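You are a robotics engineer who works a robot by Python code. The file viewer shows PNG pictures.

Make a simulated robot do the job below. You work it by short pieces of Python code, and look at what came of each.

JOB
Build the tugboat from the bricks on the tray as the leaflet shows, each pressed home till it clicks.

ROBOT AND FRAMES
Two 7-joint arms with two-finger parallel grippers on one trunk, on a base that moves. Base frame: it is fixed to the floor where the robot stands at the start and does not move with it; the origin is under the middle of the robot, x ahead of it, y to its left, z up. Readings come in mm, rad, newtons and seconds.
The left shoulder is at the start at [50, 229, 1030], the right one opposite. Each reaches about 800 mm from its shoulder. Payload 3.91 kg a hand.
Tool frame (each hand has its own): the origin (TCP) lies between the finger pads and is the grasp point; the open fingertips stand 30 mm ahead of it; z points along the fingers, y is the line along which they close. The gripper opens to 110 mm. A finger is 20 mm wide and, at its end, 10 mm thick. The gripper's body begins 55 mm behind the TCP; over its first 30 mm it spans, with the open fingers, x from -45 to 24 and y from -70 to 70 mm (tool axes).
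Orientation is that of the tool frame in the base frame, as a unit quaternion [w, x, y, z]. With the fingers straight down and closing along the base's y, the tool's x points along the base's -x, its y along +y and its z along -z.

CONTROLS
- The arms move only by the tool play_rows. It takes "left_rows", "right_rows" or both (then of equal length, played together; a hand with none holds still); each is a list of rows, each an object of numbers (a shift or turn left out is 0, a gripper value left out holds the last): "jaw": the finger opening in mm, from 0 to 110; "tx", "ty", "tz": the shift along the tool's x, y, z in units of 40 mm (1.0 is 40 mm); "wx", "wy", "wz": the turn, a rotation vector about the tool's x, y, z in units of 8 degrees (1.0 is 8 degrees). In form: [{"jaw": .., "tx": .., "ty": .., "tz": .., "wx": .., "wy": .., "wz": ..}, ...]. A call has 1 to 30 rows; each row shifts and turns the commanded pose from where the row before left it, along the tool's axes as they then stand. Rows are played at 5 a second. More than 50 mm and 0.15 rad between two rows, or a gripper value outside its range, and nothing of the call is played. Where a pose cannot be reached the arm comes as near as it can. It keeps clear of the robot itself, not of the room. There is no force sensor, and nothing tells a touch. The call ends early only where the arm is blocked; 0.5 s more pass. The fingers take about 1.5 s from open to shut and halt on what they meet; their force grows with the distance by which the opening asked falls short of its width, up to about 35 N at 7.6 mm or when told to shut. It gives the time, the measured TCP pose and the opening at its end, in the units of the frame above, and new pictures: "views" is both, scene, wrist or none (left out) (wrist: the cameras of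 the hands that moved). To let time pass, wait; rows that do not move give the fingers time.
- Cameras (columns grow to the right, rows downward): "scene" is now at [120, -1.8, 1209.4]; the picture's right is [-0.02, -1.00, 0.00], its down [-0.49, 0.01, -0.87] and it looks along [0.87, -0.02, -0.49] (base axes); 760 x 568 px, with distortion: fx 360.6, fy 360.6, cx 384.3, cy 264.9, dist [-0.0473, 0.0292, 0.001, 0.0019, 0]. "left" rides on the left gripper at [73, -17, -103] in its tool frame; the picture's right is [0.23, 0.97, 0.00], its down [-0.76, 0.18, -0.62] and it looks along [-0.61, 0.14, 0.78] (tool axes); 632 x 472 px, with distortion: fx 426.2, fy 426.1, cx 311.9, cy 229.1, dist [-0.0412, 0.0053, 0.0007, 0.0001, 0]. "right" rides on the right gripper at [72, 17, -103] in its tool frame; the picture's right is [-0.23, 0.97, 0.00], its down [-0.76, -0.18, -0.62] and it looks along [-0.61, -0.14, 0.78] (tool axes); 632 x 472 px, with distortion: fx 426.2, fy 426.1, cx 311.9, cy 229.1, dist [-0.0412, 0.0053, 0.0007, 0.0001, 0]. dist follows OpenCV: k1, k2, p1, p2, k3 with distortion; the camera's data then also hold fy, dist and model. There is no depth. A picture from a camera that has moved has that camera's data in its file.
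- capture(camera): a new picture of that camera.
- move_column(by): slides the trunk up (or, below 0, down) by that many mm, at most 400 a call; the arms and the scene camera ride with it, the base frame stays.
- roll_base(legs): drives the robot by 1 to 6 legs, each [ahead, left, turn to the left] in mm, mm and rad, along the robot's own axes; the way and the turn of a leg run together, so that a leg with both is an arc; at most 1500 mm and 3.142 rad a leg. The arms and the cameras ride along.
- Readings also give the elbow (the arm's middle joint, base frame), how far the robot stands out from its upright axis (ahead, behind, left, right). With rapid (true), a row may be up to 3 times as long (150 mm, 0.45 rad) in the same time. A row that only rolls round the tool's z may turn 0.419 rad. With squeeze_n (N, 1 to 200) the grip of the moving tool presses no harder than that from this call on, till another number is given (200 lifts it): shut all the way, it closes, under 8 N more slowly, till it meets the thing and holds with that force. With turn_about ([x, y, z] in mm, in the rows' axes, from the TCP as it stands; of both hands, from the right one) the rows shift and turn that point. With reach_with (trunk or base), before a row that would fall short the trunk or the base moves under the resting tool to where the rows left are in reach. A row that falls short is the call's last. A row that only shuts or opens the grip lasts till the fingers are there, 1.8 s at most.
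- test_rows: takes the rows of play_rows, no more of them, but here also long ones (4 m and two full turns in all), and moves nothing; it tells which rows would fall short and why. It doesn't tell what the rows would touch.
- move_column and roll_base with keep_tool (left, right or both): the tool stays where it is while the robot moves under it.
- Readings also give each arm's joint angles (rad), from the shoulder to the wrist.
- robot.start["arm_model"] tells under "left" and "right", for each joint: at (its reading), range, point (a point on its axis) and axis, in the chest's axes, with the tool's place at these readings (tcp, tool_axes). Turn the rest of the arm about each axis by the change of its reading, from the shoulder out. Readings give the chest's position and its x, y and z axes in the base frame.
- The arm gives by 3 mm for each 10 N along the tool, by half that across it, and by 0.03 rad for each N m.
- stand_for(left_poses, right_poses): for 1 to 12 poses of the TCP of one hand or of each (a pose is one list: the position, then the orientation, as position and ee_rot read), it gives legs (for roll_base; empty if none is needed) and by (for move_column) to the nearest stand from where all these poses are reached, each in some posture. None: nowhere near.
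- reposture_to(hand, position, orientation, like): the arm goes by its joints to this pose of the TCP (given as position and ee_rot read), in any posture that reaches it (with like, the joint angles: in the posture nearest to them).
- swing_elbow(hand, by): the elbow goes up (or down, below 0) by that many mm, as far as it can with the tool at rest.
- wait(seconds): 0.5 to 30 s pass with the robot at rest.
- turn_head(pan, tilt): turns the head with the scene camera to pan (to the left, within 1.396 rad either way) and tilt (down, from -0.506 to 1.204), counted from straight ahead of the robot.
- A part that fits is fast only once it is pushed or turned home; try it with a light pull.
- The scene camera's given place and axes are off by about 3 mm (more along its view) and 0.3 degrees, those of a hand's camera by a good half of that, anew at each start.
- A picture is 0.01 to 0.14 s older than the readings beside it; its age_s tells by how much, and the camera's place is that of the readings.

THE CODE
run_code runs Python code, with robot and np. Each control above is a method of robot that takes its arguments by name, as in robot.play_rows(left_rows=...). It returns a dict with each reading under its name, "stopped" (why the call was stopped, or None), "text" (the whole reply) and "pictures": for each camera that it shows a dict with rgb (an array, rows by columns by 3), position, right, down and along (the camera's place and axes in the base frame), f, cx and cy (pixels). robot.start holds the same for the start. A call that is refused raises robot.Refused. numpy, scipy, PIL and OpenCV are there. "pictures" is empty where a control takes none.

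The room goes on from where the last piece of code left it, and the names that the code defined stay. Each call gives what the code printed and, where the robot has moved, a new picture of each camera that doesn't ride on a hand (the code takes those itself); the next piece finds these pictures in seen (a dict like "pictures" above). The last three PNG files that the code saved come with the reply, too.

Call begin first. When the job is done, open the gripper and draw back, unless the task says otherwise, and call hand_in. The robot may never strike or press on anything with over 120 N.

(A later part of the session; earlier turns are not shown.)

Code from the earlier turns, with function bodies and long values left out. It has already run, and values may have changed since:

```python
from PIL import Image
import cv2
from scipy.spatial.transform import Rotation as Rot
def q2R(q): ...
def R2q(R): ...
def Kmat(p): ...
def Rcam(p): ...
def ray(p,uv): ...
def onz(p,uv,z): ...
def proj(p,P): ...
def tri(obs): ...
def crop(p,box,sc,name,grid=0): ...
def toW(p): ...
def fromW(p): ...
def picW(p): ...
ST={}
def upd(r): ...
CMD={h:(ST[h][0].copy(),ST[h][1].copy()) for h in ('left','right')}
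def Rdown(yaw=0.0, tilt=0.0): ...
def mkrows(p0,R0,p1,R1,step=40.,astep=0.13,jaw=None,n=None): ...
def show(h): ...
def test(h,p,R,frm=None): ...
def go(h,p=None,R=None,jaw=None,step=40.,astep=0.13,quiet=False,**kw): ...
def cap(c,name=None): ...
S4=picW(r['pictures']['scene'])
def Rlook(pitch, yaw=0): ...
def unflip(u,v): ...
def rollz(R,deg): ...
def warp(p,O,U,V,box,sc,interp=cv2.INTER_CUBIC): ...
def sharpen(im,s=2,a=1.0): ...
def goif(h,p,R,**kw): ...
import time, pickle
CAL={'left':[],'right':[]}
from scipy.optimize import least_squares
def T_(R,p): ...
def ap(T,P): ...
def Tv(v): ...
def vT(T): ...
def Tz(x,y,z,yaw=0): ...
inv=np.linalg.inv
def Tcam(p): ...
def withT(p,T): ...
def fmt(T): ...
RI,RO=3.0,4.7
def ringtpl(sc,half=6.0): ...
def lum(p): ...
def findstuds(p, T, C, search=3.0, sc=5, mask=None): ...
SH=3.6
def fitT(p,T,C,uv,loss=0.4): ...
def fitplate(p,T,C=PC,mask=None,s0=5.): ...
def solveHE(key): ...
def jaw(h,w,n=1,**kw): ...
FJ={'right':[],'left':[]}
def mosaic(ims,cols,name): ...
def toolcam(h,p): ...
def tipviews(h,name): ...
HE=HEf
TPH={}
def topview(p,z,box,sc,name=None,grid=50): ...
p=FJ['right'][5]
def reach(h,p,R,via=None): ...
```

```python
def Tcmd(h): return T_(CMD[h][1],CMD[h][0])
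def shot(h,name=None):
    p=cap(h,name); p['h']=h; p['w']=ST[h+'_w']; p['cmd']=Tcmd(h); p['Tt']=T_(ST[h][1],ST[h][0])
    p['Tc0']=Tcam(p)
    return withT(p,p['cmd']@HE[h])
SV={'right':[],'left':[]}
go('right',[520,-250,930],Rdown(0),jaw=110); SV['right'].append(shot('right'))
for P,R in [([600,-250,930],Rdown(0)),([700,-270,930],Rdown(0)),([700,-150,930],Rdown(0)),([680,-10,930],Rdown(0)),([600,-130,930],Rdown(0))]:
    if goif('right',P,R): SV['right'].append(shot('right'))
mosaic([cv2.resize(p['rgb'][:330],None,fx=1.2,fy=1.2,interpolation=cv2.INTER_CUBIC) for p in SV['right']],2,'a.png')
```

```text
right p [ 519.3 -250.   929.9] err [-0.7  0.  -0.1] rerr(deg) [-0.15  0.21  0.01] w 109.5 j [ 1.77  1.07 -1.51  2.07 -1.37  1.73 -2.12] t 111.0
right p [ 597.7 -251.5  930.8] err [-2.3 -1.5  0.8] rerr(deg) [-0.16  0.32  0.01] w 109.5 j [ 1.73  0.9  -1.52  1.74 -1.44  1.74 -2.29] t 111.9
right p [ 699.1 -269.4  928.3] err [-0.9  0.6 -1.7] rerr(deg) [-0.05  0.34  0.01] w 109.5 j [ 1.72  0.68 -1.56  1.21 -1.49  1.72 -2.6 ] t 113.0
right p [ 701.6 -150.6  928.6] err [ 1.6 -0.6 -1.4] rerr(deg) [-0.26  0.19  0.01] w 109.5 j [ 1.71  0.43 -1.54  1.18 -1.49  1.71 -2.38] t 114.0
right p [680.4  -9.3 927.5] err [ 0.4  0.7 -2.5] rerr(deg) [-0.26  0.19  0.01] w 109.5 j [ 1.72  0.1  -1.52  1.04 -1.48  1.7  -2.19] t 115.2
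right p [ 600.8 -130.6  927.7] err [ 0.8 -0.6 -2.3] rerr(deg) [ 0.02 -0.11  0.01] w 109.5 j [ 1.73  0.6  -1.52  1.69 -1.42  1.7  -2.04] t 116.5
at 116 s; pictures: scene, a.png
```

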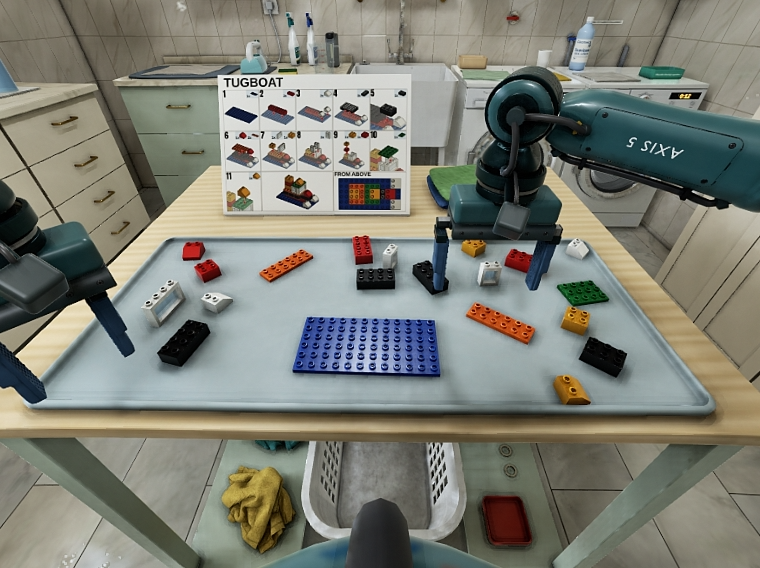

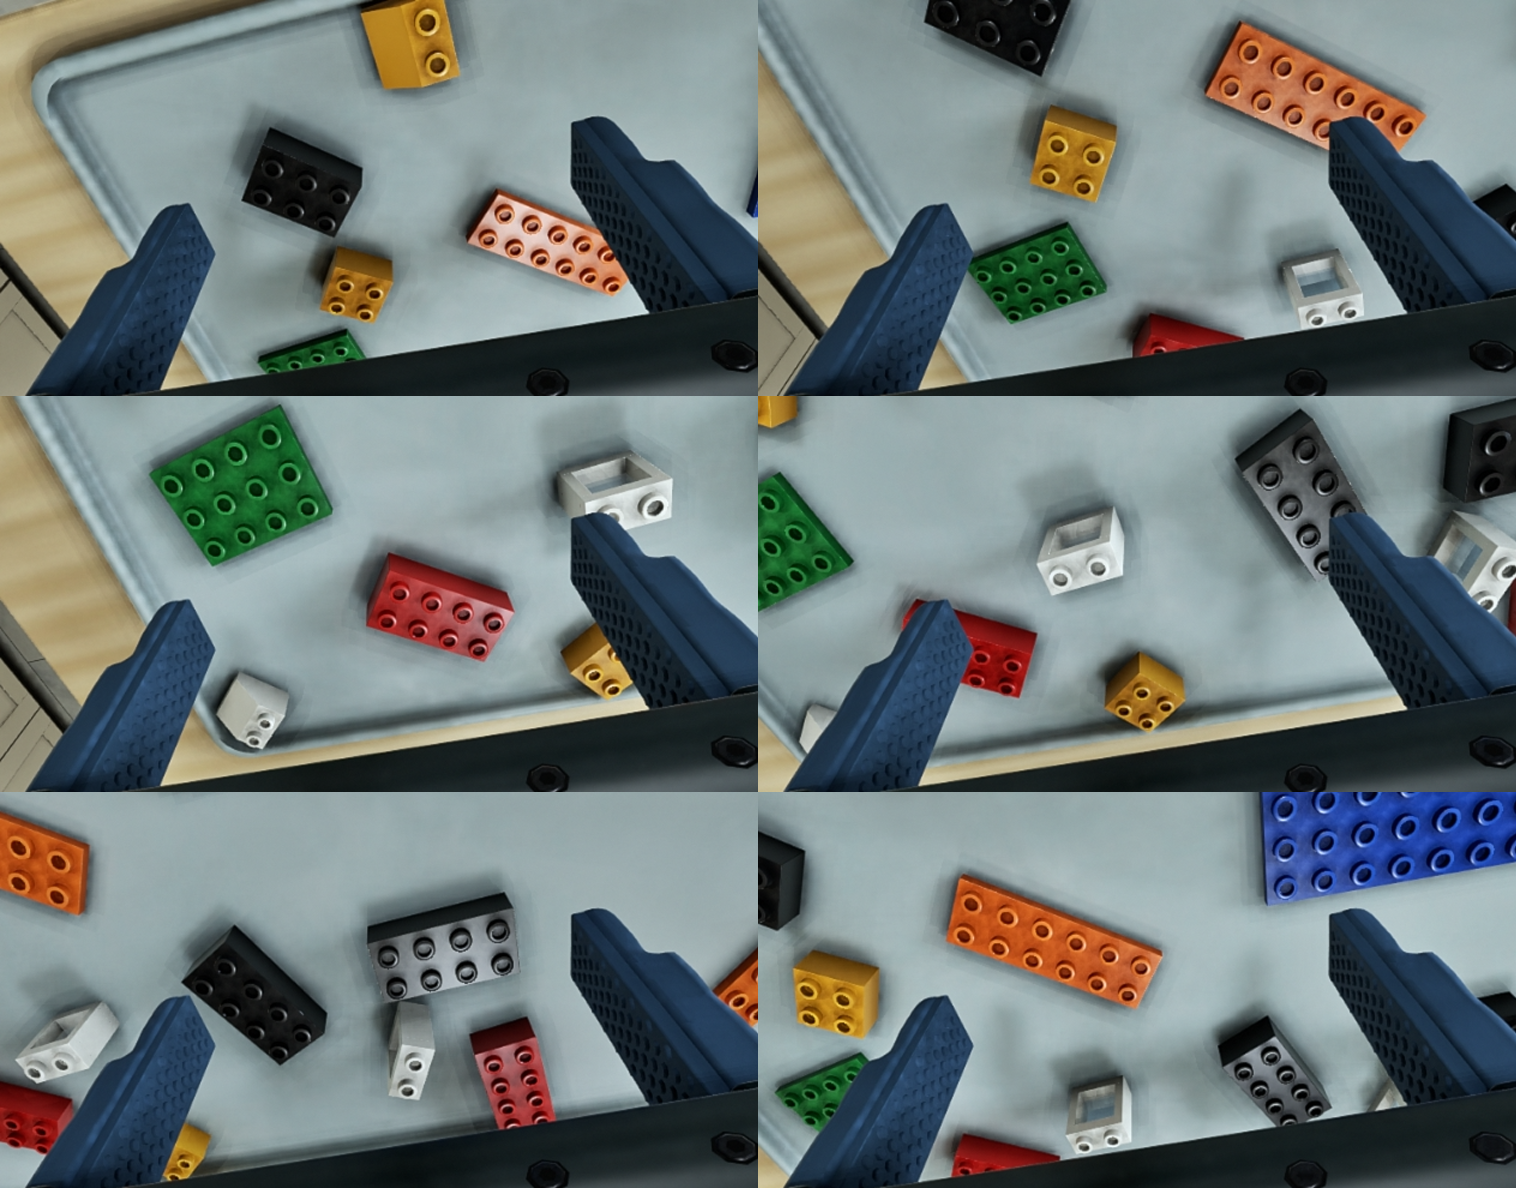

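```python
lib=r'''
from scipy.spatial import ConvexHull
from scipy.ndimage import map_coordinates
class Part:
    def __init__(s,nx,ny,h,slope=False,lip=3.6,gap=0.1,sh=None):
        s.nx,s.ny,s.h,s.slope=nx,ny,h,slope; s.sh=sh or SH
        a,b=nx*8-gap,ny*8-gap; s.a,s.b=a,b
        prof=[(-a,0),(a,0),(a,lip),(0,h),(-a,h)] if slope else [(-a,0),(a,0),(a,h),(-a,h)]
        n=len(prof)
        s.V=np.array([(x,y,z) for y in (-b,b) for x,z in prof],float)
        s.E=[(k,(k+1)%n) for k in range(n)]+[(n+k,n+(k+1)%n) for k in range(n)]+[(k,k+n) for k in range(n)]
        s.eq=hulleq(s.V)
        s.C=np.array([((i-(nx-1)/2)*16,(j-(ny-1)/2)*16,h+s.sh) for i in range(1 if slope else nx) for j in range(ny)],float)
        P=[];D=[];I=[]
        for e,(i,j) in enumerate(s.E):
            d=s.V[j]-s.V[i];L=np.linalg.norm(d);m=max(1,int((L-2)/1.0))
            for t in (np.linspace(1.2,L-1.2,m) if m>1 else [L/2]): P.append(s.V[i]+d*t/L);D.append(d/L);I.append(e)
        s.P,s.D,s.I=np.array(P),np.array(D),np.array(I)
def hulleq(V): return np.unique(np.round(ConvexHull(V).equations,6),axis=0)
def boxeq(x0,x1,y0,y1,z0,z1): return np.array([[-1,0,0,x0],[1,0,0,-x1],[0,-1,0,y0],[0,1,0,-y1],[0,0,-1,z0],[0,0,1,-z1]],float)
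def hitconv(eq,o,P,shrink=0.):
    d=P-o; num=-(eq[:,:3]@o+eq[:,3]+shrink); den=d@eq[:,:3].T
    with np.errstate(divide='ignore',invalid='ignore'): t=num/den
    t0=np.where(den<0,t,-np.inf).max(1); t1=np.where(den>0,t,np.inf).min(1)
    par=((np.abs(den)<1e-12)&(num<0)).any(1)
    return (np.maximum(t0,0)<np.minimum(t1,1))&~par
def hitstuds(pt,o,P,r=5.3):
    d=P-o; out=np.zeros(len(P),bool)
    with np.errstate(divide='ignore',invalid='ignore'):
      for z in (pt.h+0.3,pt.h+pt.sh*0.5,pt.h+pt.sh):
        t=(z-o[2])/d[:,2]; Q=o[:2]+d[:,:2]*t[:,None]
        dist=np.linalg.norm(Q[:,None]-pt.C[None,:,:2],axis=2).min(1)
        out|=(dist<r)&(t>0)&((1-t)*np.linalg.norm(d,axis=1)>0.5)
    return out
def fingereqs(w,m=0.6):
    out=[boxeq(-60,25.5,-110,110,-200,-53)]
    for sg in (-1,1):
        for (t,z0,z1) in ((11.5,5,30),(19,-60,10)):
            y=sorted([sg*(w/2+0.7-m),sg*(w/2+t+m)]); out.append(boxeq(-10-m,10+m,y[0],y[1],z0,z1+m))
    return out
def occl(p,Pw,others):
    o=np.array(p['position']); hid=np.zeros(len(Pw),bool)
    if 'h' in p:
        Ti=HE[p['h']]@inv(Tcam(p)); oo=ap(Ti,[o])[0]; PP=ap(Ti,Pw)
        for eq in fingereqs(p['w']): hid|=hitconv(eq,oo,PP)
    for pt,T in others:
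        Ti=inv(T); oo=ap(Ti,[o])[0]; PP=ap(Ti,Pw)
        if isinstance(pt,Part):
            hid|=hitconv(pt.eq,oo,PP,-0.0+0.05); hid|=hitstuds(pt,oo,PP)
        else: hid|=hitconv(pt,oo,PP)
    uv=proj(p,Pw); H,W=p['rgb'].shape[:2]
    hid|=(uv[:,0]<3)|(uv[:,1]<3)|(uv[:,0]>W-4)|(uv[:,1]>H-4)|(((Pw-o)@p['along'])<20)
    return hid
def feat(p):
    if 'ft' not in p:
        a=p['rgb'].astype(np.float32); p['ft']=[cv2.GaussianBlur(a[...,k],(0,0),0.6) for k in range(3)]
    return p['ft']
def edgemeas(p,Pw,Dw,rng,pol=None,thr=2.5):
    uv=proj(p,Pw); t=proj(p,Pw+Dw*0.2)-uv; t/=np.linalg.norm(t,axis=1,keepdims=True)+1e-12; n=np.c_[-t[:,1],t[:,0]]
    if pol is not None:
        sg=np.sign(((proj(p,Pw+pol*0.2)-uv)*n).sum(1)); n=n*sg[:,None]
    s=np.arange(-rng-1,rng+1.01,0.25); pr=0
    for k in (-1,0,1):
        Q=uv[:,None]+n[:,None]*s[None,:,None]+t[:,None]*k
        pr=pr+np.stack([map_coordinates(f,[Q[...,1],Q[...,0]],order=1,mode='nearest') for f in feat(p)],-1)/3
    g=pr[:,4:]-pr[:,:-4]; s=s[2:-2]
    G=np.linalg.norm(g,axis=2)/1.73 if pol is None else g.mean(2)
    loc=np.zeros_like(G,bool); loc[:,1:-1]=(G[:,1:-1]>=G[:,:-2])&(G[:,1:-1]>G[:,2:])
    sc=np.where(loc,np.sqrt(np.maximum(G,0))*np.exp(-0.5*(s/(rng*0.8))**2),-1); i=np.clip(sc.argmax(1),2,len(s)-3); r=np.arange(len(i))
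    a,b,c=G[r,i-2],G[r,i],G[r,i+2]
    off=s[i]+np.clip(0.5*0.5*(a-c)/np.minimum(a-2*b+c,-1e-6),-.3,.3)
    ok=(sc.max(1)>0)&(b>thr)
    return uv+n*off[:,None],n,np.where(ok,np.minimum(b/12,1),0)
RA=np.arange(20)*np.pi/10
def samples(p,pt,T,others,studs=True,edges=True):
    o=ap(inv(T),[p['position']])[0]; out=[]
    if edges:
        k=~hitconv(pt.eq,o,pt.P,0.03)&~hitstuds(pt,o,pt.P)&~occl(p,ap(T,pt.P),others)
        out.append((pt.P[k],pt.D[k],None))
    if studs:
        rad=np.c_[np.cos(RA),np.sin(RA),0*RA]; tan=np.c_[-np.sin(RA),np.cos(RA),0*RA]
        P=(pt.C[:,None]+rad*RI).reshape(-1,3); D=np.tile(tan,(len(pt.C),1)); N=np.tile(rad,(len(pt.C),1))
        k=~occl(p,ap(T,P),others); k=np.repeat(k.reshape(-1,20).mean(1)>0.9,20)&k
        out.append((P[k],D[k],N[k]))
    return out
def measure(p,pt,T,others,rng,studs=True,edges=True,sw=0.5):
    M=[]
    for P,D,N in samples(p,pt,T,others,studs,edges):
        if len(P)==0: continue
        q,n,w=edgemeas(p,ap(T,P),D@T[:3,:3].T,rng if N is None else min(rng,3),None if N is None else N@T[:3,:3].T)
        k=w>0; M.append((P[k],q[k],n[k],w[k]*(1 if N is None else sw)))
    if not M: return np.zeros((0,3)),np.zeros((0,2)),np.zeros((0,2)),np.zeros(0)
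    return [np.concatenate([m[i] for m in M]) for i in range(4)]
def fitpart(views,pt,T,others=(),sig=(20,20,.01,1e-4,1e-4,.5),rngs=(10,6,4,2.5,1.8),studs=True,edges=True,T0=None,info=False):
    T0=T.copy() if T0 is None else T0; sig=np.array(sig,float); v=vT(inv(T0)@T)
    for rng in rngs:
        Ms=[measure(p,pt,T0@Tv(v),others,rng,studs and rng<=4,edges) for p in views]
        for it in range(4):
            def res(v): return np.concatenate([((proj(p,ap(T0@Tv(v),M[0]))-M[1])*M[2]).sum(1) for p,M in zip(views,Ms)])
            r=res(v); w=np.concatenate([M[3] for M in Ms]); c=max(0.4,rng/5); w=w/(1+(r/c)**2)/0.8**2
            J=np.stack([(res(v+np.eye(6)[k]*e)-r)/e for k,e in enumerate([1e-3]*3+[1e-5]*3)],1)
            A=J.T@(J*w[:,None])+np.diag(1/sig**2); v=v-np.linalg.solve(A,J.T@(w*r)+v/sig**2)
    r=res(v)
    inf=dict(n=len(r),inl=float(np.mean(np.abs(r)<0.7)) if len(r) else 0,med=float(np.median(np.abs(r))) if len(r) else 9,sd=np.sqrt(np.diag(inv(A))))
    return (T0@Tv(v),inf) if info else T0@Tv(v)
def overlay(p,items,name=None,sc=4,pad=25,others=(),box=None,col=(0,255,0)):
    uvs=[]
    for k,(pt,T) in enumerate(items):
        oth=list(others)+[it for m,it in enumerate(items) if m!=k]
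        for P,D,N in samples(p,pt,T,oth):
            if len(P): uvs.append(proj(p,ap(T,P[::(1 if N is None else 2)])))
    uv=np.concatenate(uvs) if uvs else np.array([[300.,150]]); H,W=p['rgb'].shape[:2]
    if box is None: box=(max(0,int(uv[:,0].min()-pad)),max(0,int(uv[:,1].min()-pad)),min(W,int(uv[:,0].max()+pad)),min(H,int(uv[:,1].max()+pad)))
    x0,y0,x1,y1=box
    im=cv2.resize(np.ascontiguousarray(p['rgb'][y0:y1,x0:x1]),None,fx=sc,fy=sc,interpolation=cv2.INTER_CUBIC)
    for u in uv: cv2.circle(im,(int(((u[0]-x0+.5)*sc-.5)*16),int(((u[1]-y0+.5)*sc-.5)*16)),14,col,-1,cv2.LINE_AA,4)
    if name: Image.fromarray(im).save(name)
    return im
'''
open('lib1.py','w').write(lib); exec(lib)
ZT=812.7-6.4
B24=Part(4,2,19.2); P26=Part(6,2,6.4); B22=Part(2,2,19.2); P34=Part(3,4,6.4)
p=SV['right'][2]
print(onz(p,[(368/1.2,(620-396)/1.2),(487/1.2,(660-396)/1.2),(513/1.2,(612-396)/1.2)],ZT+19.2))
T,inf=fitpart([p],B24,Tz(750,-243,ZT,58),info=True); print(fmt(T),inf)
a=overlay(p,[(B24,T)],sc=5)
T2,inf=fitpart([p],B24,T,sig=(20,20,20,.1,.1,.5),rngs=(3,2,1.5),info=True); print(fmt(T2),inf)
b=overlay(p,[(B24,T2)],sc=5)
mosaic([a,b],2,'a.png')
```

```text
[[ 756.71460943 -287.1360156   825.5       ]
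 [ 793.77346044 -233.82730192  825.5       ]
 [ 767.75817517 -219.09684893  825.5       ]]
xyz [749.96, -245.42, 806.3] rpy [0.0, 0.0, 60.63] {'n': 260, 'inl': 0.5153846153846153, 'med': 0.6813690379573506, 'sd': array([8.86612121e-02, 1.00542708e-01, 9.99866468e-03, 9.99975623e-05,
       9.99925885e-05, 5.58000407e-03])}
xyz [749.0, -244.43, 806.21] rpy [4.35, 0.44, 58.5] {'n': 263, 'inl': 0.6197718631178707, 'med': 0.48563155494983123, 'sd': array([0.22965309, 0.51867917, 0.66756809, 0.01388158, 0.00715856,
       0.00601405])}
at 116 s; pictures: a.png
```

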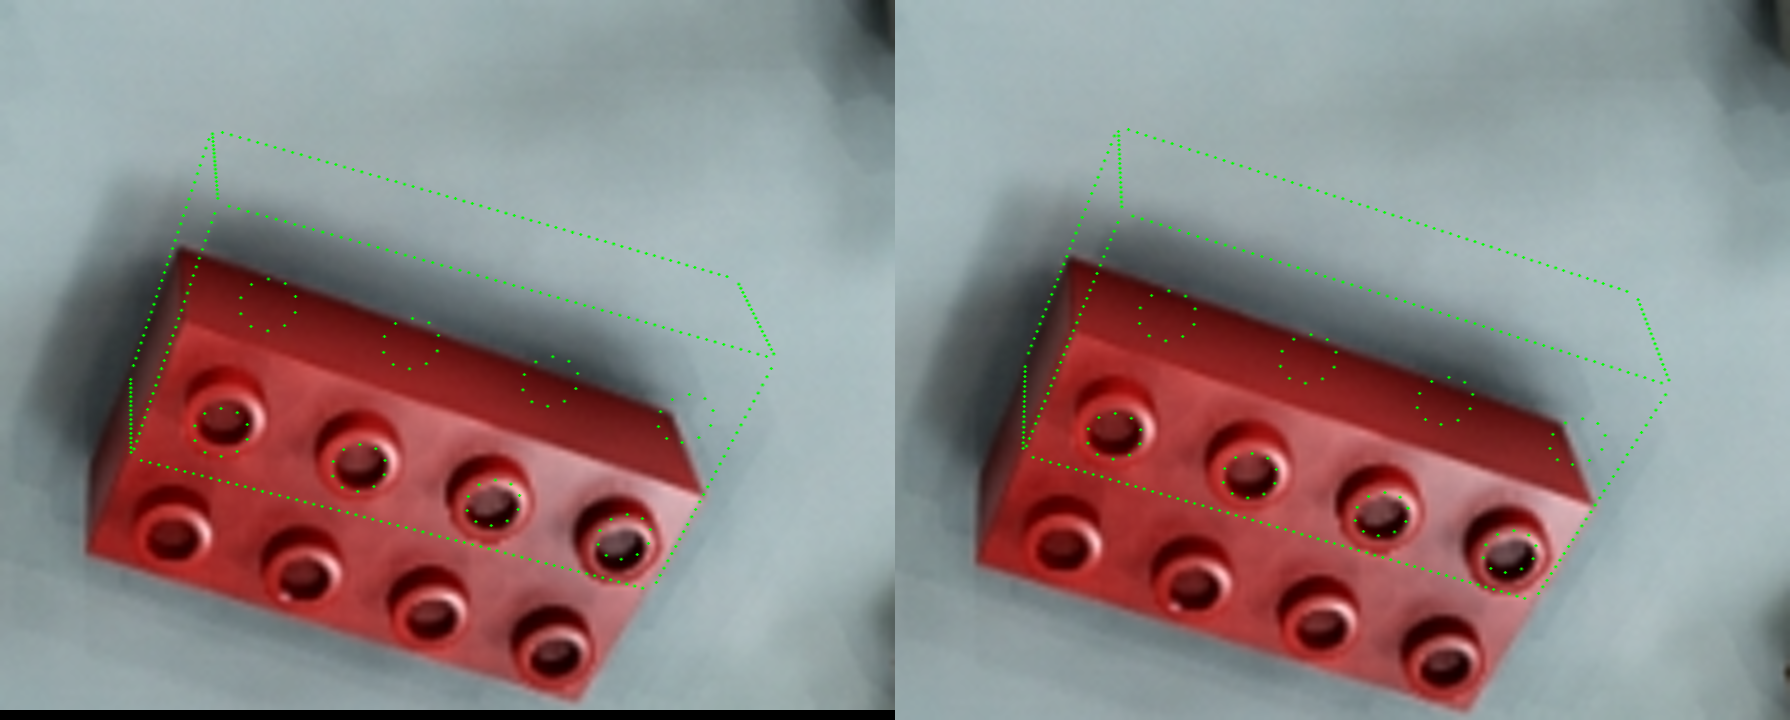

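```python
lib2=r'''
def tens(p,s=1.5):
    key='ts%g'%s
    if key not in p:
        a=cv2.GaussianBlur(p['rgb'].astype(np.float32),(0,0),s)
        gx=cv2.Sobel(a,cv2.CV_32F,1,0)/8; gy=cv2.Sobel(a,cv2.CV_32F,0,1)/8
        p[key]=((gx*gx).mean(2),(gx*gy).mean(2),(gy*gy).mean(2))
    return p[key]
def coarse(p,pt,T,others=(),dxy=20,dyaw=12,st=1.25,sty=3,dz=(0,)):
    best=(-1,None); xx,xy,yy=tens(p); H,W=xx.shape
    g=np.arange(-dxy,dxy+.01,st); G=np.array([(a,b,c) for a in g for b in g for c in dz])
    for yw in np.arange(-dyaw,dyaw+.01,sty):
        T1=T@Tz(0,0,0,yw); o=ap(inv(T1),[p['position']])[0]
        k=~hitconv(pt.eq,o,pt.P,0.03)&~hitstuds(pt,o,pt.P); P,D=pt.P[k][::3],pt.D[k][::3]
        Pw=ap(T1,P); uv=proj(p,Pw); t=proj(p,Pw+0.2*D@T1[:3,:3].T)-uv; t/=np.linalg.norm(t,axis=1,keepdims=True); nx,ny=-t[:,1],t[:,0]
        Q=(Pw[None]+(G@T[:3,:3].T)[:,None]).reshape(-1,3); U=np.round(proj(p,Q)).astype(int).reshape(len(G),-1,2)
        ins=(U[...,0]>=0)&(U[...,0]<W)&(U[...,1]>=0)&(U[...,1]<H); u=np.clip(U[...,0],0,W-1); v=np.clip(U[...,1],0,H-1)
        e=xx[v,u]*nx*nx+2*xy[v,u]*nx*ny+yy[v,u]*ny*ny; e2=xx[v,u]+yy[v,u]-e
        sc=(np.sqrt(np.sqrt(np.maximum(e-e2,0)))*ins).mean(1); i=sc.argmax()
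        if sc[i]>best[0]: best=(sc[i],T@Tz(*G[i],yw))
    return best[1]
def locate(p,pt,T,others=(),dxy=20,dyaw=12,views=None,verb=True):
    T=coarse(p,pt,T,others,dxy,dyaw)
    T,inf=fitpart(views or [p],pt,T,others,rngs=(4,3,2,1.5),info=True)
    if verb: print(fmt(T),'n',inf['n'],'inl %.2f med %.2f'%(inf['inl'],inf['med']))
    return T
'''
open('lib2.py','w').write(lib2); exec(lib2)
t0=time.time()
T=locate(p,B24,Tz(750,-243,ZT,58)); print(time.time()-t0)
a=overlay(p,[(B24,T)],sc=5)
T2,inf=fitpart([p],B24,T,sig=(20,20,20,.1,.1,.5),rngs=(3,2,1.5),info=True); print(fmt(T2),inf)
b=overlay(p,[(B24,T2)],sc=5)
mosaic([a,b],2,'a.png')
```

```text
xyz [763.8, -253.79, 806.3] rpy [-0.0, 0.0, 56.96] n 479 inl 0.92 med 0.22
0.5137476921081543
xyz [764.28, -253.85, 805.42] rpy [-0.08, 0.09, 56.99] {'n': 480, 'inl': 0.9020833333333333, 'med': 0.19943787326373869, 'sd': array([0.1350303 , 0.16987424, 0.30492285, 0.00402809, 0.00426724,
       0.00251742])}
at 116 s; pictures: a.png
```

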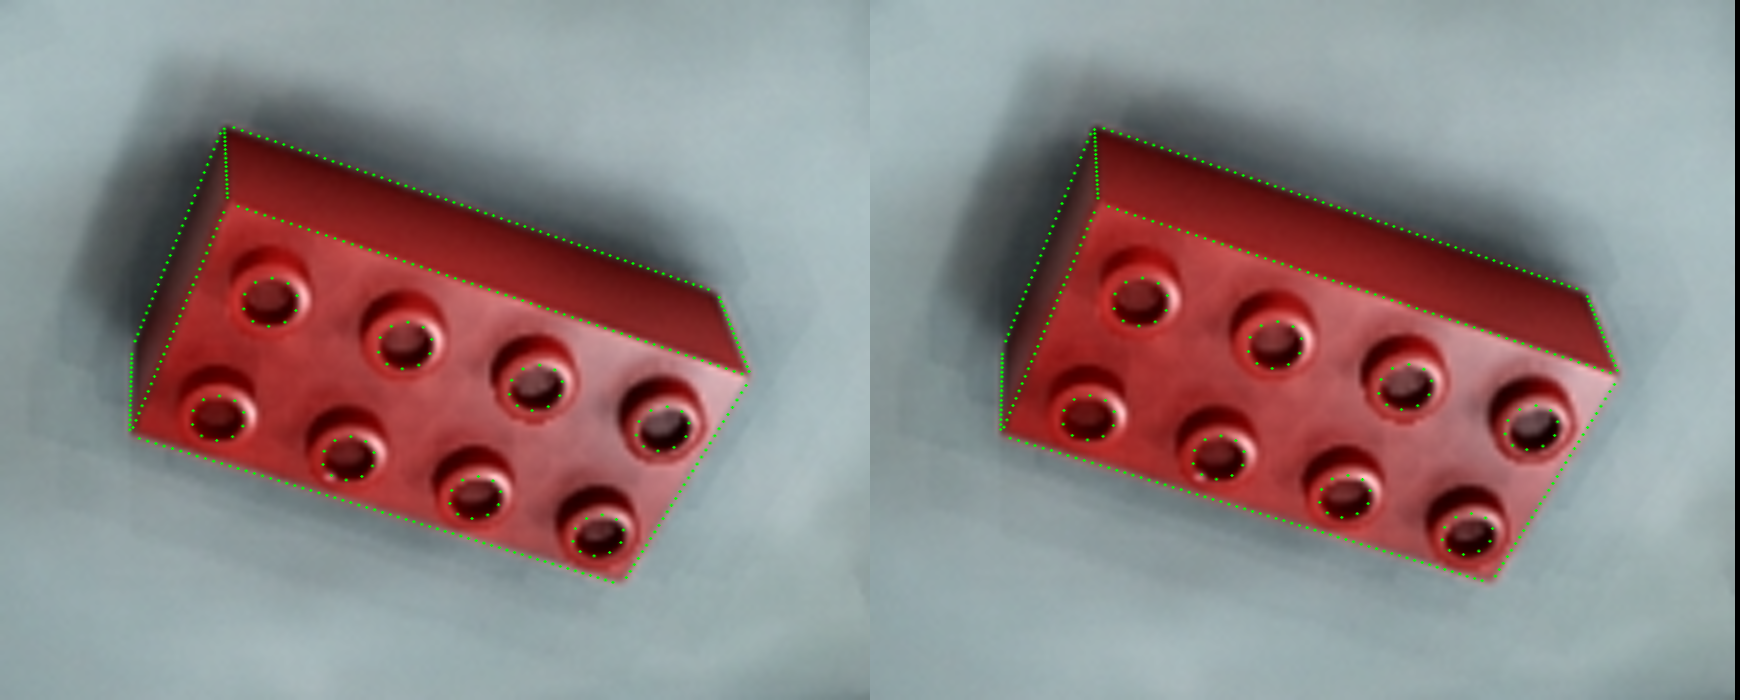

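```python
BASE=Part(12,6,6.4)
data=[]
for h in CAL:
    for p in CAL[h]:
        q=withT(p,Tcam(p)); q['h']=h; q['w']=110
        T=p['fit'][0]@Tz(0,0,-6.4)
        P,qq,n,w=measure(q,BASE,T,(),2.5,studs=False); data.append((q,T,P,qq,n,w))
def f(v):
    out=[]
    for q,T,P,qq,n,w in data:
        Q=P.copy()
        Q[:,2]=np.where(P[:,2]>6.39,6.4+3.6-v[0],np.where(P[:,2]<0.01,6.4+3.6-v[0]-v[1],P[:,2]))
        Q[:,0]-=np.sign(P[:,0])*(np.abs(P[:,0])>95.8)*(v[2]-0.1); Q[:,1]-=np.sign(P[:,1])*(np.abs(P[:,1])>47.8)*(v[2]-0.1)
        out.append(((proj(q,ap(T,Q))-qq)*n).sum(1)*w)
    return np.concatenate(out)
o=least_squares(f,[3.6,6.4,0.1],loss='cauchy',f_scale=0.3); print(o.x,np.median(np.abs(o.fun)))
a=overlay(data[10][0],[(BASE,data[10][1])],sc=2.5,name='b.png')
B23=Part(3,2,19.2); SL=Part(2,2,19.2,slope=True); W12=Part(2,1,38.4); W14=Part(1,4,38.4)
BR={}
ims=[]
for nm,pt,k,g in [('redB',B24,2,(764,-254,57)),('green',P34,2,(685,-318,-11)),('yelB',B22,1,(617,-283,60)),('orB',P26,5,(620,-168,55)),('blk23',B23,0,(558,-292,55)),('yelA',B22,3,(803,-168,35)),('winB',W12,3,(705,-163,90)),('blkC',B24,4,(722,-78,25)),('blkB',B24,4,(718,14,90)),('whB',SL,2,(795,-355,-120)),('yslope',SL,0,(508,-222,-90))]:
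    print(nm,end=' '); p=SV['right'][k]; T=locate(p,pt,Tz(g[0],g[1],ZT,g[2]),dxy=15,dyaw=15); BR[nm]=(pt,T)
    im=overlay(p,[(pt,T)],sc=3,pad=12); ims.append(im[:380,:400])
mosaic(ims,4,'a.png')
```

```text
[4.37205828 6.03417179 0.24184774] 0.12422642241417874
redB xyz [763.8, -253.79, 806.3] rpy [-0.0, 0.0, 56.96] n 479 inl 0.92 med 0.22
green xyz [688.0, -326.26, 806.3] rpy [0.0, 0.0, 5.4] n 376 inl 0.41 med 0.83
yelB xyz [620.37, -283.22, 806.3] rpy [-0.0, -0.0, 58.07] n 259 inl 0.77 med 0.35
orB xyz [621.04, -172.84, 806.3] rpy [0.0, 0.0, 54.05] n 585 inl 0.99 med 0.26
blk23 xyz [553.92, -293.63, 806.3] rpy [0.0, 0.0, 50.68] n 341 inl 0.71 med 0.27
yelA xyz [811.78, -170.35, 806.3] rpy [0.0, -0.0, 39.4] n 264 inl 0.89 med 0.28
winB xyz [716.57, -176.78, 806.3] rpy [-0.0, -0.0, 95.24] n 266 inl 0.84 med 0.35
blkC xyz [720.67, -78.85, 806.3] rpy [-0.0, 0.0, 26.43] n 457 inl 0.75 med 0.21
blkB xyz [714.98, 12.92, 806.3] rpy [-0.0, 0.0, 91.89] n 387 inl 0.82 med 0.31
whB xyz [805.73, -367.57, 806.3] rpy [-0.0, 0.0, -134.11] n 203 inl 0.71 med 0.32
yslope xyz [502.55, -232.36, 806.3] rpy [0.0, -0.0, -84.89] n 184 inl 0.86 med 0.20
at 116 s; pictures: b.png, a.png
```

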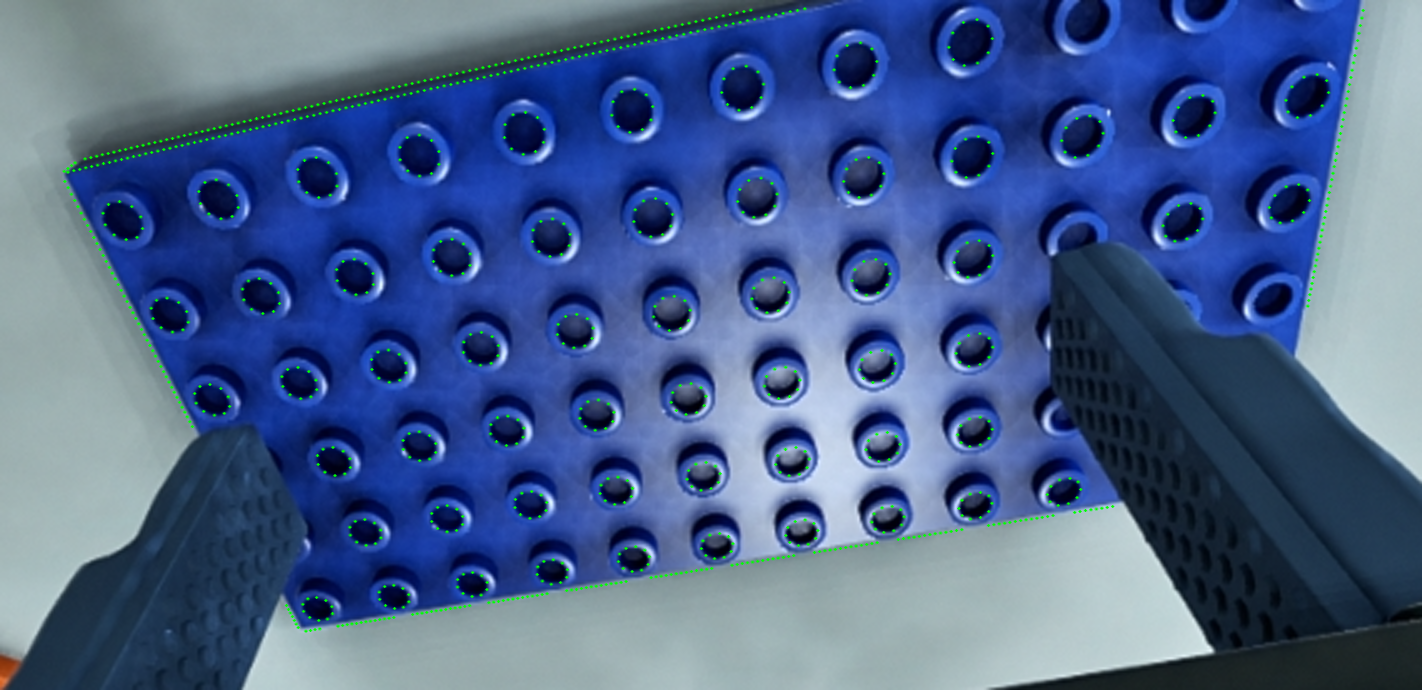

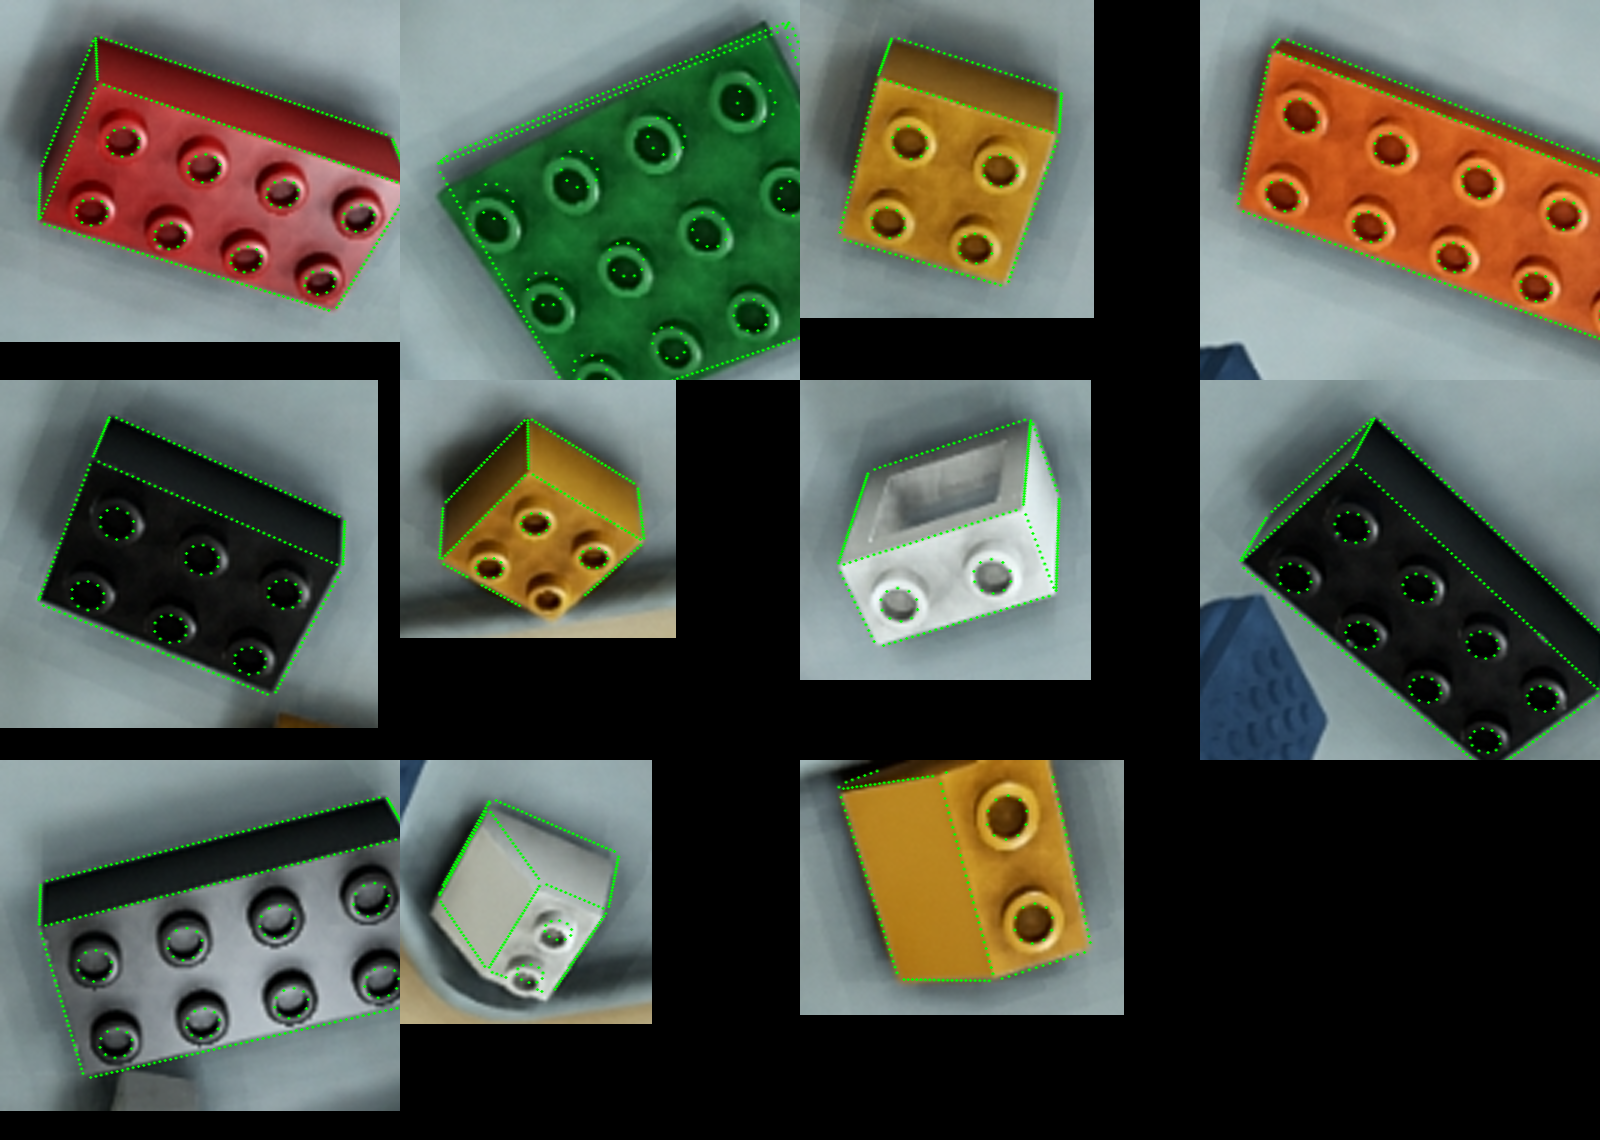

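```python
SH=4.4
def mk(nx,ny,h,**k): return Part(nx,ny,h,gap=0.2,sh=SH,**k)
BASE=mk(12,6,6.4);B24=mk(4,2,19.2);B42=mk(2,4,19.2);B23=mk(3,2,19.2);B22=mk(2,2,19.2);P26=mk(6,2,6.4);P34=mk(3,4,6.4);SL=mk(2,2,19.2,slope=True,lip=5.);W12=mk(2,1,38.4);W14=mk(1,4,38.4)
PC=BASE.C.copy()   # base frame: origin at bottom centre of the plate
TB={h:TPH[h]@Tz(0,0,3.6-SH-6.4) for h in TPH}
for h in TB:
    v=TB[h]; TB[h]=Tz(*v[:3,3],np.degrees(np.arctan2(v[1,0],v[0,0]))); print(h,fmt(TB[h]))
ZTR={h:TB[h][2,3] for h in TB}
def yawof(T): return np.degrees(np.arctan2(T[1,0],T[0,0]))
def goT(h,T,**kw): return go(h,T[:3,3],T[:3,:3],**kw)
def tyaw(h): R=CMD[h][1]; return np.degrees(np.arctan2(-R[1,0],-R[0,0]))
def unwrap(h,y):
    lo=-70 if h=='left' else -290
    return (y-lo)%360+lo
def travel(h,P,yaw,jaw=None,tilt=None,**kw):
    # fingers-down travel, turning the way that keeps joint 7 in range
    y0=unwrap(h,tyaw(h)); y1=unwrap(h,yaw); p0=CMD[h][0].copy(); P=np.array(P,float)
    n=int(np.ceil(max(abs(y1-y0),1)/120))
    legs=[(p0+(P-p0)*(k+1)/n,Rdown(y0+(y1-y0)*(k+1)/n)) for k in range(n)]
    if tilt is not None: legs[-1]=(P,tilt@legs[-1][1])
    t=reach(h,*legs[-1],via=legs[:-1])
    if 'every row' not in t: print('NOT REACHED',t); return False
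    for k,(p,R) in enumerate(legs):
        if not go(h,p,R,jaw=jaw,quiet=k<n-1,**kw): return False
    return True
def grasp_pose(Tb,rot,tip,off=(0,0),tilt=0):
    # tool pose for a brick pose: rot = tool yaw relative to brick, tip = fingertip height above brick bottom
    return Tb@T_(Rot.from_euler('z',rot,degrees=True).as_matrix(),[off[0],off[1],tip])@T_(Rdown(0,tilt),[0,0,0])@Tz(0,0,-30)
h='right'
Tb=Tz(763.8,-253.8,ZTR[h],-123.)
G=grasp_pose(Tb,0,6+32); print(fmt(G))
travel(h,[700,-230,930],-123,jaw=60)
goif(h,G[:3,3],G[:3,:3])
p=shot(h); Tb=locate(p,B24,Tb,dxy=5,dyaw=3)
T2,inf=fitpart([p],B24,Tb,sig=(20,20,20,.1,.1,.5),rngs=(3,2,1.5),info=True); print(fmt(T2),inf['inl'])
overlay(p,[(B24,Tb)],'a.png',sc=2.5,box=(60,0,580,330));
```

```text
left xyz [578.34, 20.65, 803.96] rpy [0.0, 0.0, -91.77]
right xyz [578.62, 21.36, 805.53] rpy [0.0, 0.0, -91.75]
xyz [763.8, -253.8, 873.53] rpy [180.0, 0.0, 57.0]
right p [ 699.6 -229.9  929.1] err [-0.4  0.1 -0.9] rerr(deg) [-0.05  0.25  0.05] w 59.8 j [ 1.75  0.61 -1.6   1.23 -1.46  1.69 -0.37] t 121.0
right p [ 762.5 -253.4  872.8] err [-1.3  0.4 -0.7] rerr(deg) [0.05 0.32 0.05] w 59.8 j [ 1.64  0.42 -1.63  0.78 -1.51  1.6  -0.65] t 122.1
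xyz [766.37, -259.62, 805.53] rpy [0.0, -0.0, -122.14] n 52 inl 0.90 med 0.11
xyz [766.09, -260.06, 803.59] rpy [-0.06, 0.14, -122.05] 0.9811320754716981
at 122 s; pictures: scene, a.png
```

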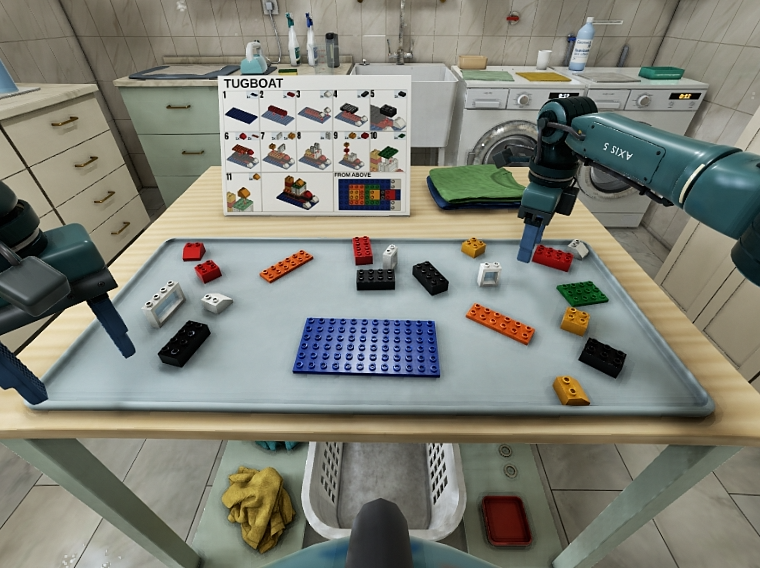

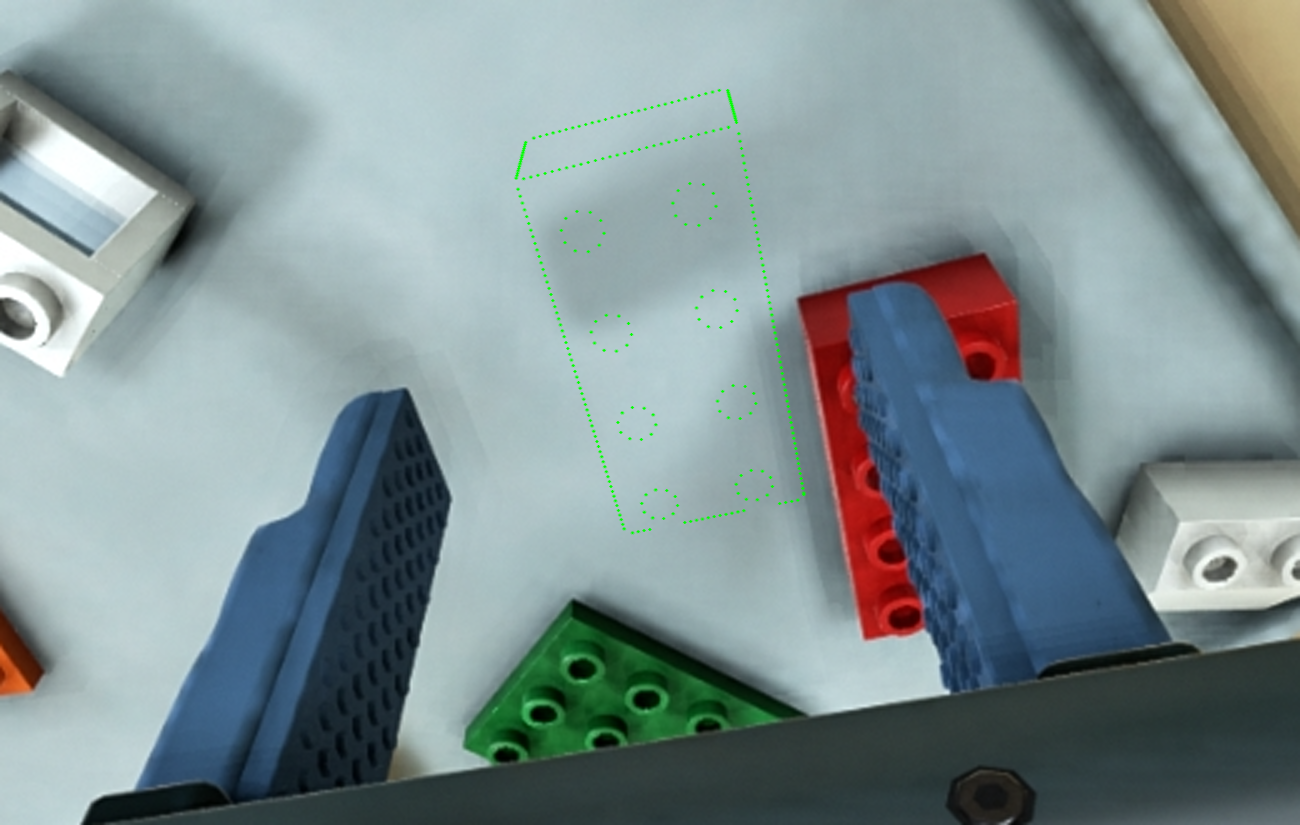

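```python
P_moved=p
print(ST['r']['text'])
print(onz(p,[(60+800/2.5,298/2.5),(60+987/2.5,254/2.5)],ZTR[h]))
go(h,CMD[h][0]+[0,0,40],step=15)
go(h,[750,-290,915],step=15)
p=shot(h,'a.png')
S5=cap('scene')
a=topview(S4,815,(600,850,-420,-100),2.2); b=topview(S5,815,(600,850,-420,-100),2.2); mosaic([a,b],2,'b.png')
```

```text
t: 122.1
left_position: [769.0, 425.3, 951.7]
left_ee_rot: [0.0, -0.247, 0.969, 0.0]
left_width: 59.3
left_joint angles: [1.761, 1.279, -1.36, 2.283, -1.265, 1.827, -1.306]
left_elbow: [685.1, 699.7, 1058.6]
right_position: [916.1, -173.9, 872.8]
right_ee_rot: [-0.002, 0.938, 0.346, -0.002]
right_width: 59.8
right_joint angles: [1.641, 0.424, -1.627, 0.775, -1.506, 1.6, -0.646]
right_elbow: [618.7, -173.6, 1055.2]
right joints allow a turn about the tool's z of: [3.665, -2.269]
trunk travel left (down, up): [-254.0, 249.0]
robot x, y, heading: [387.1, 247.2, -0.285]
stands out: [708.0, 295.0, 584.0, 397.0]
chest position: [386.6, 248.0, 1035.3]
chest axes: [[0.9589, -0.2838, 0.0002], [0.2838, 0.9589, 0.0], [-0.0001, 0.0001, 1.0]]
head pan, tilt: [0.0, 0.651]
[[ 782.22609351 -275.00193224  805.52818603]
 [ 808.98996362 -291.2952528   805.52818603]]
right p [ 763.6 -254.   913.3] err [-0.2 -0.2 -0.2] rerr(deg) [0.02 0.16 0.05] w 59.8 j [ 1.7   0.41 -1.61  0.74 -1.5   1.67 -0.66] t 123.3
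right p [ 748.6 -290.2  915.2] err [-1.4 -0.2  0.2] rerr(deg) [-0.14  0.18  0.05] w 59.8 j [ 1.71  0.53 -1.61  0.86 -1.5   1.67 -0.66] t 124.3
at 124 s; pictures: scene, a.png, b.png
```

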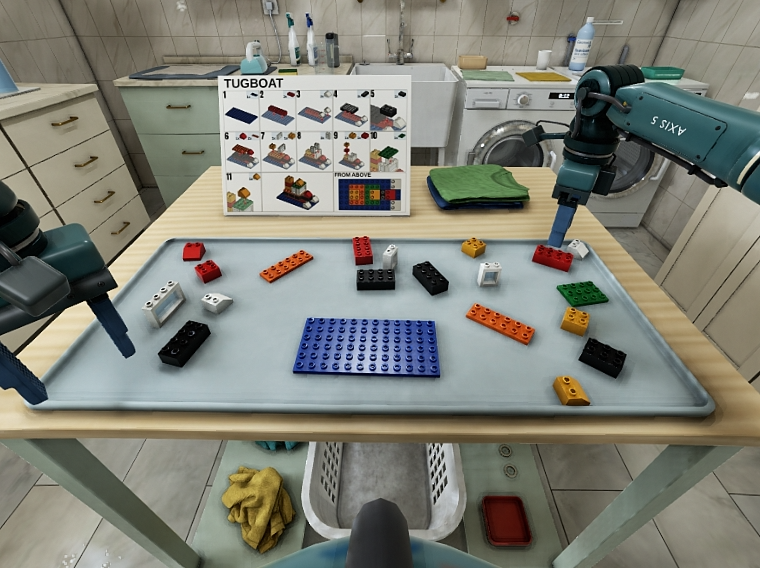

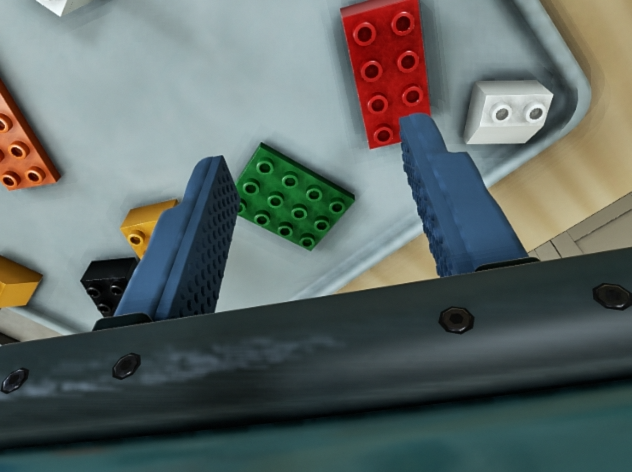

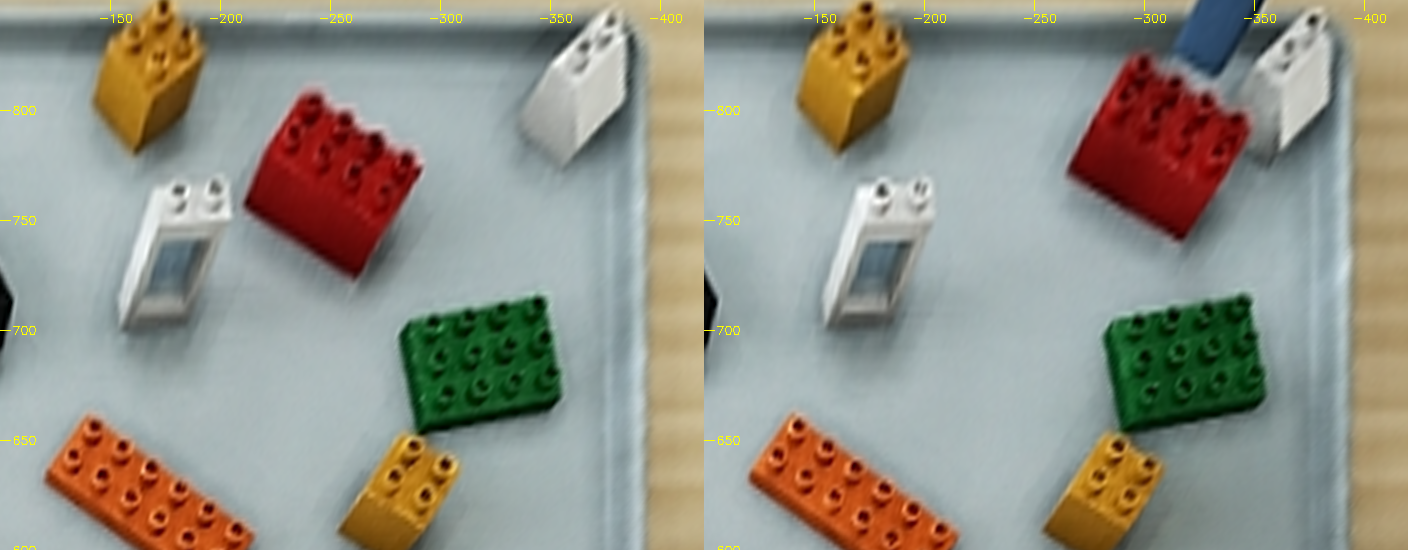

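```python
Tb=locate(p,B24,Tz(779,-309,ZTR[h],-123),dxy=12,dyaw=9)
Tw=locate(p,SL,Tz(806,-368,ZTR[h],-134),dxy=8,dyaw=18)
overlay(p,[(B24,Tb),(SL,Tw)],'a.png',sc=4)
for tilt in (0,-6,6):
    G=grasp_pose(Tb,0,6,tilt=tilt); print(tilt,fmt(G),reach(h,G[:3,3],G[:3,:3],via=[(G[:3,3]+[0,0,40],G[:3,:3])]))
```

```text
xyz [779.62, -310.16, 805.53] rpy [0.0, 0.0, -120.87] n 382 inl 0.95 med 0.32
xyz [806.44, -369.35, 805.53] rpy [0.0, -0.0, -134.09] n 243 inl 0.81 med 0.30
0 xyz [779.62, -310.16, 841.53] rpy [180.0, -0.0, 59.13] every row is in reach
-6 xyz [778.02, -312.85, 841.36] rpy [180.0, -6.0, 59.13] every row is in reach
6 xyz [781.23, -307.47, 841.36] rpy [180.0, 6.0, 59.13] every row is in reach
at 124 s; pictures: scene, a.png
```

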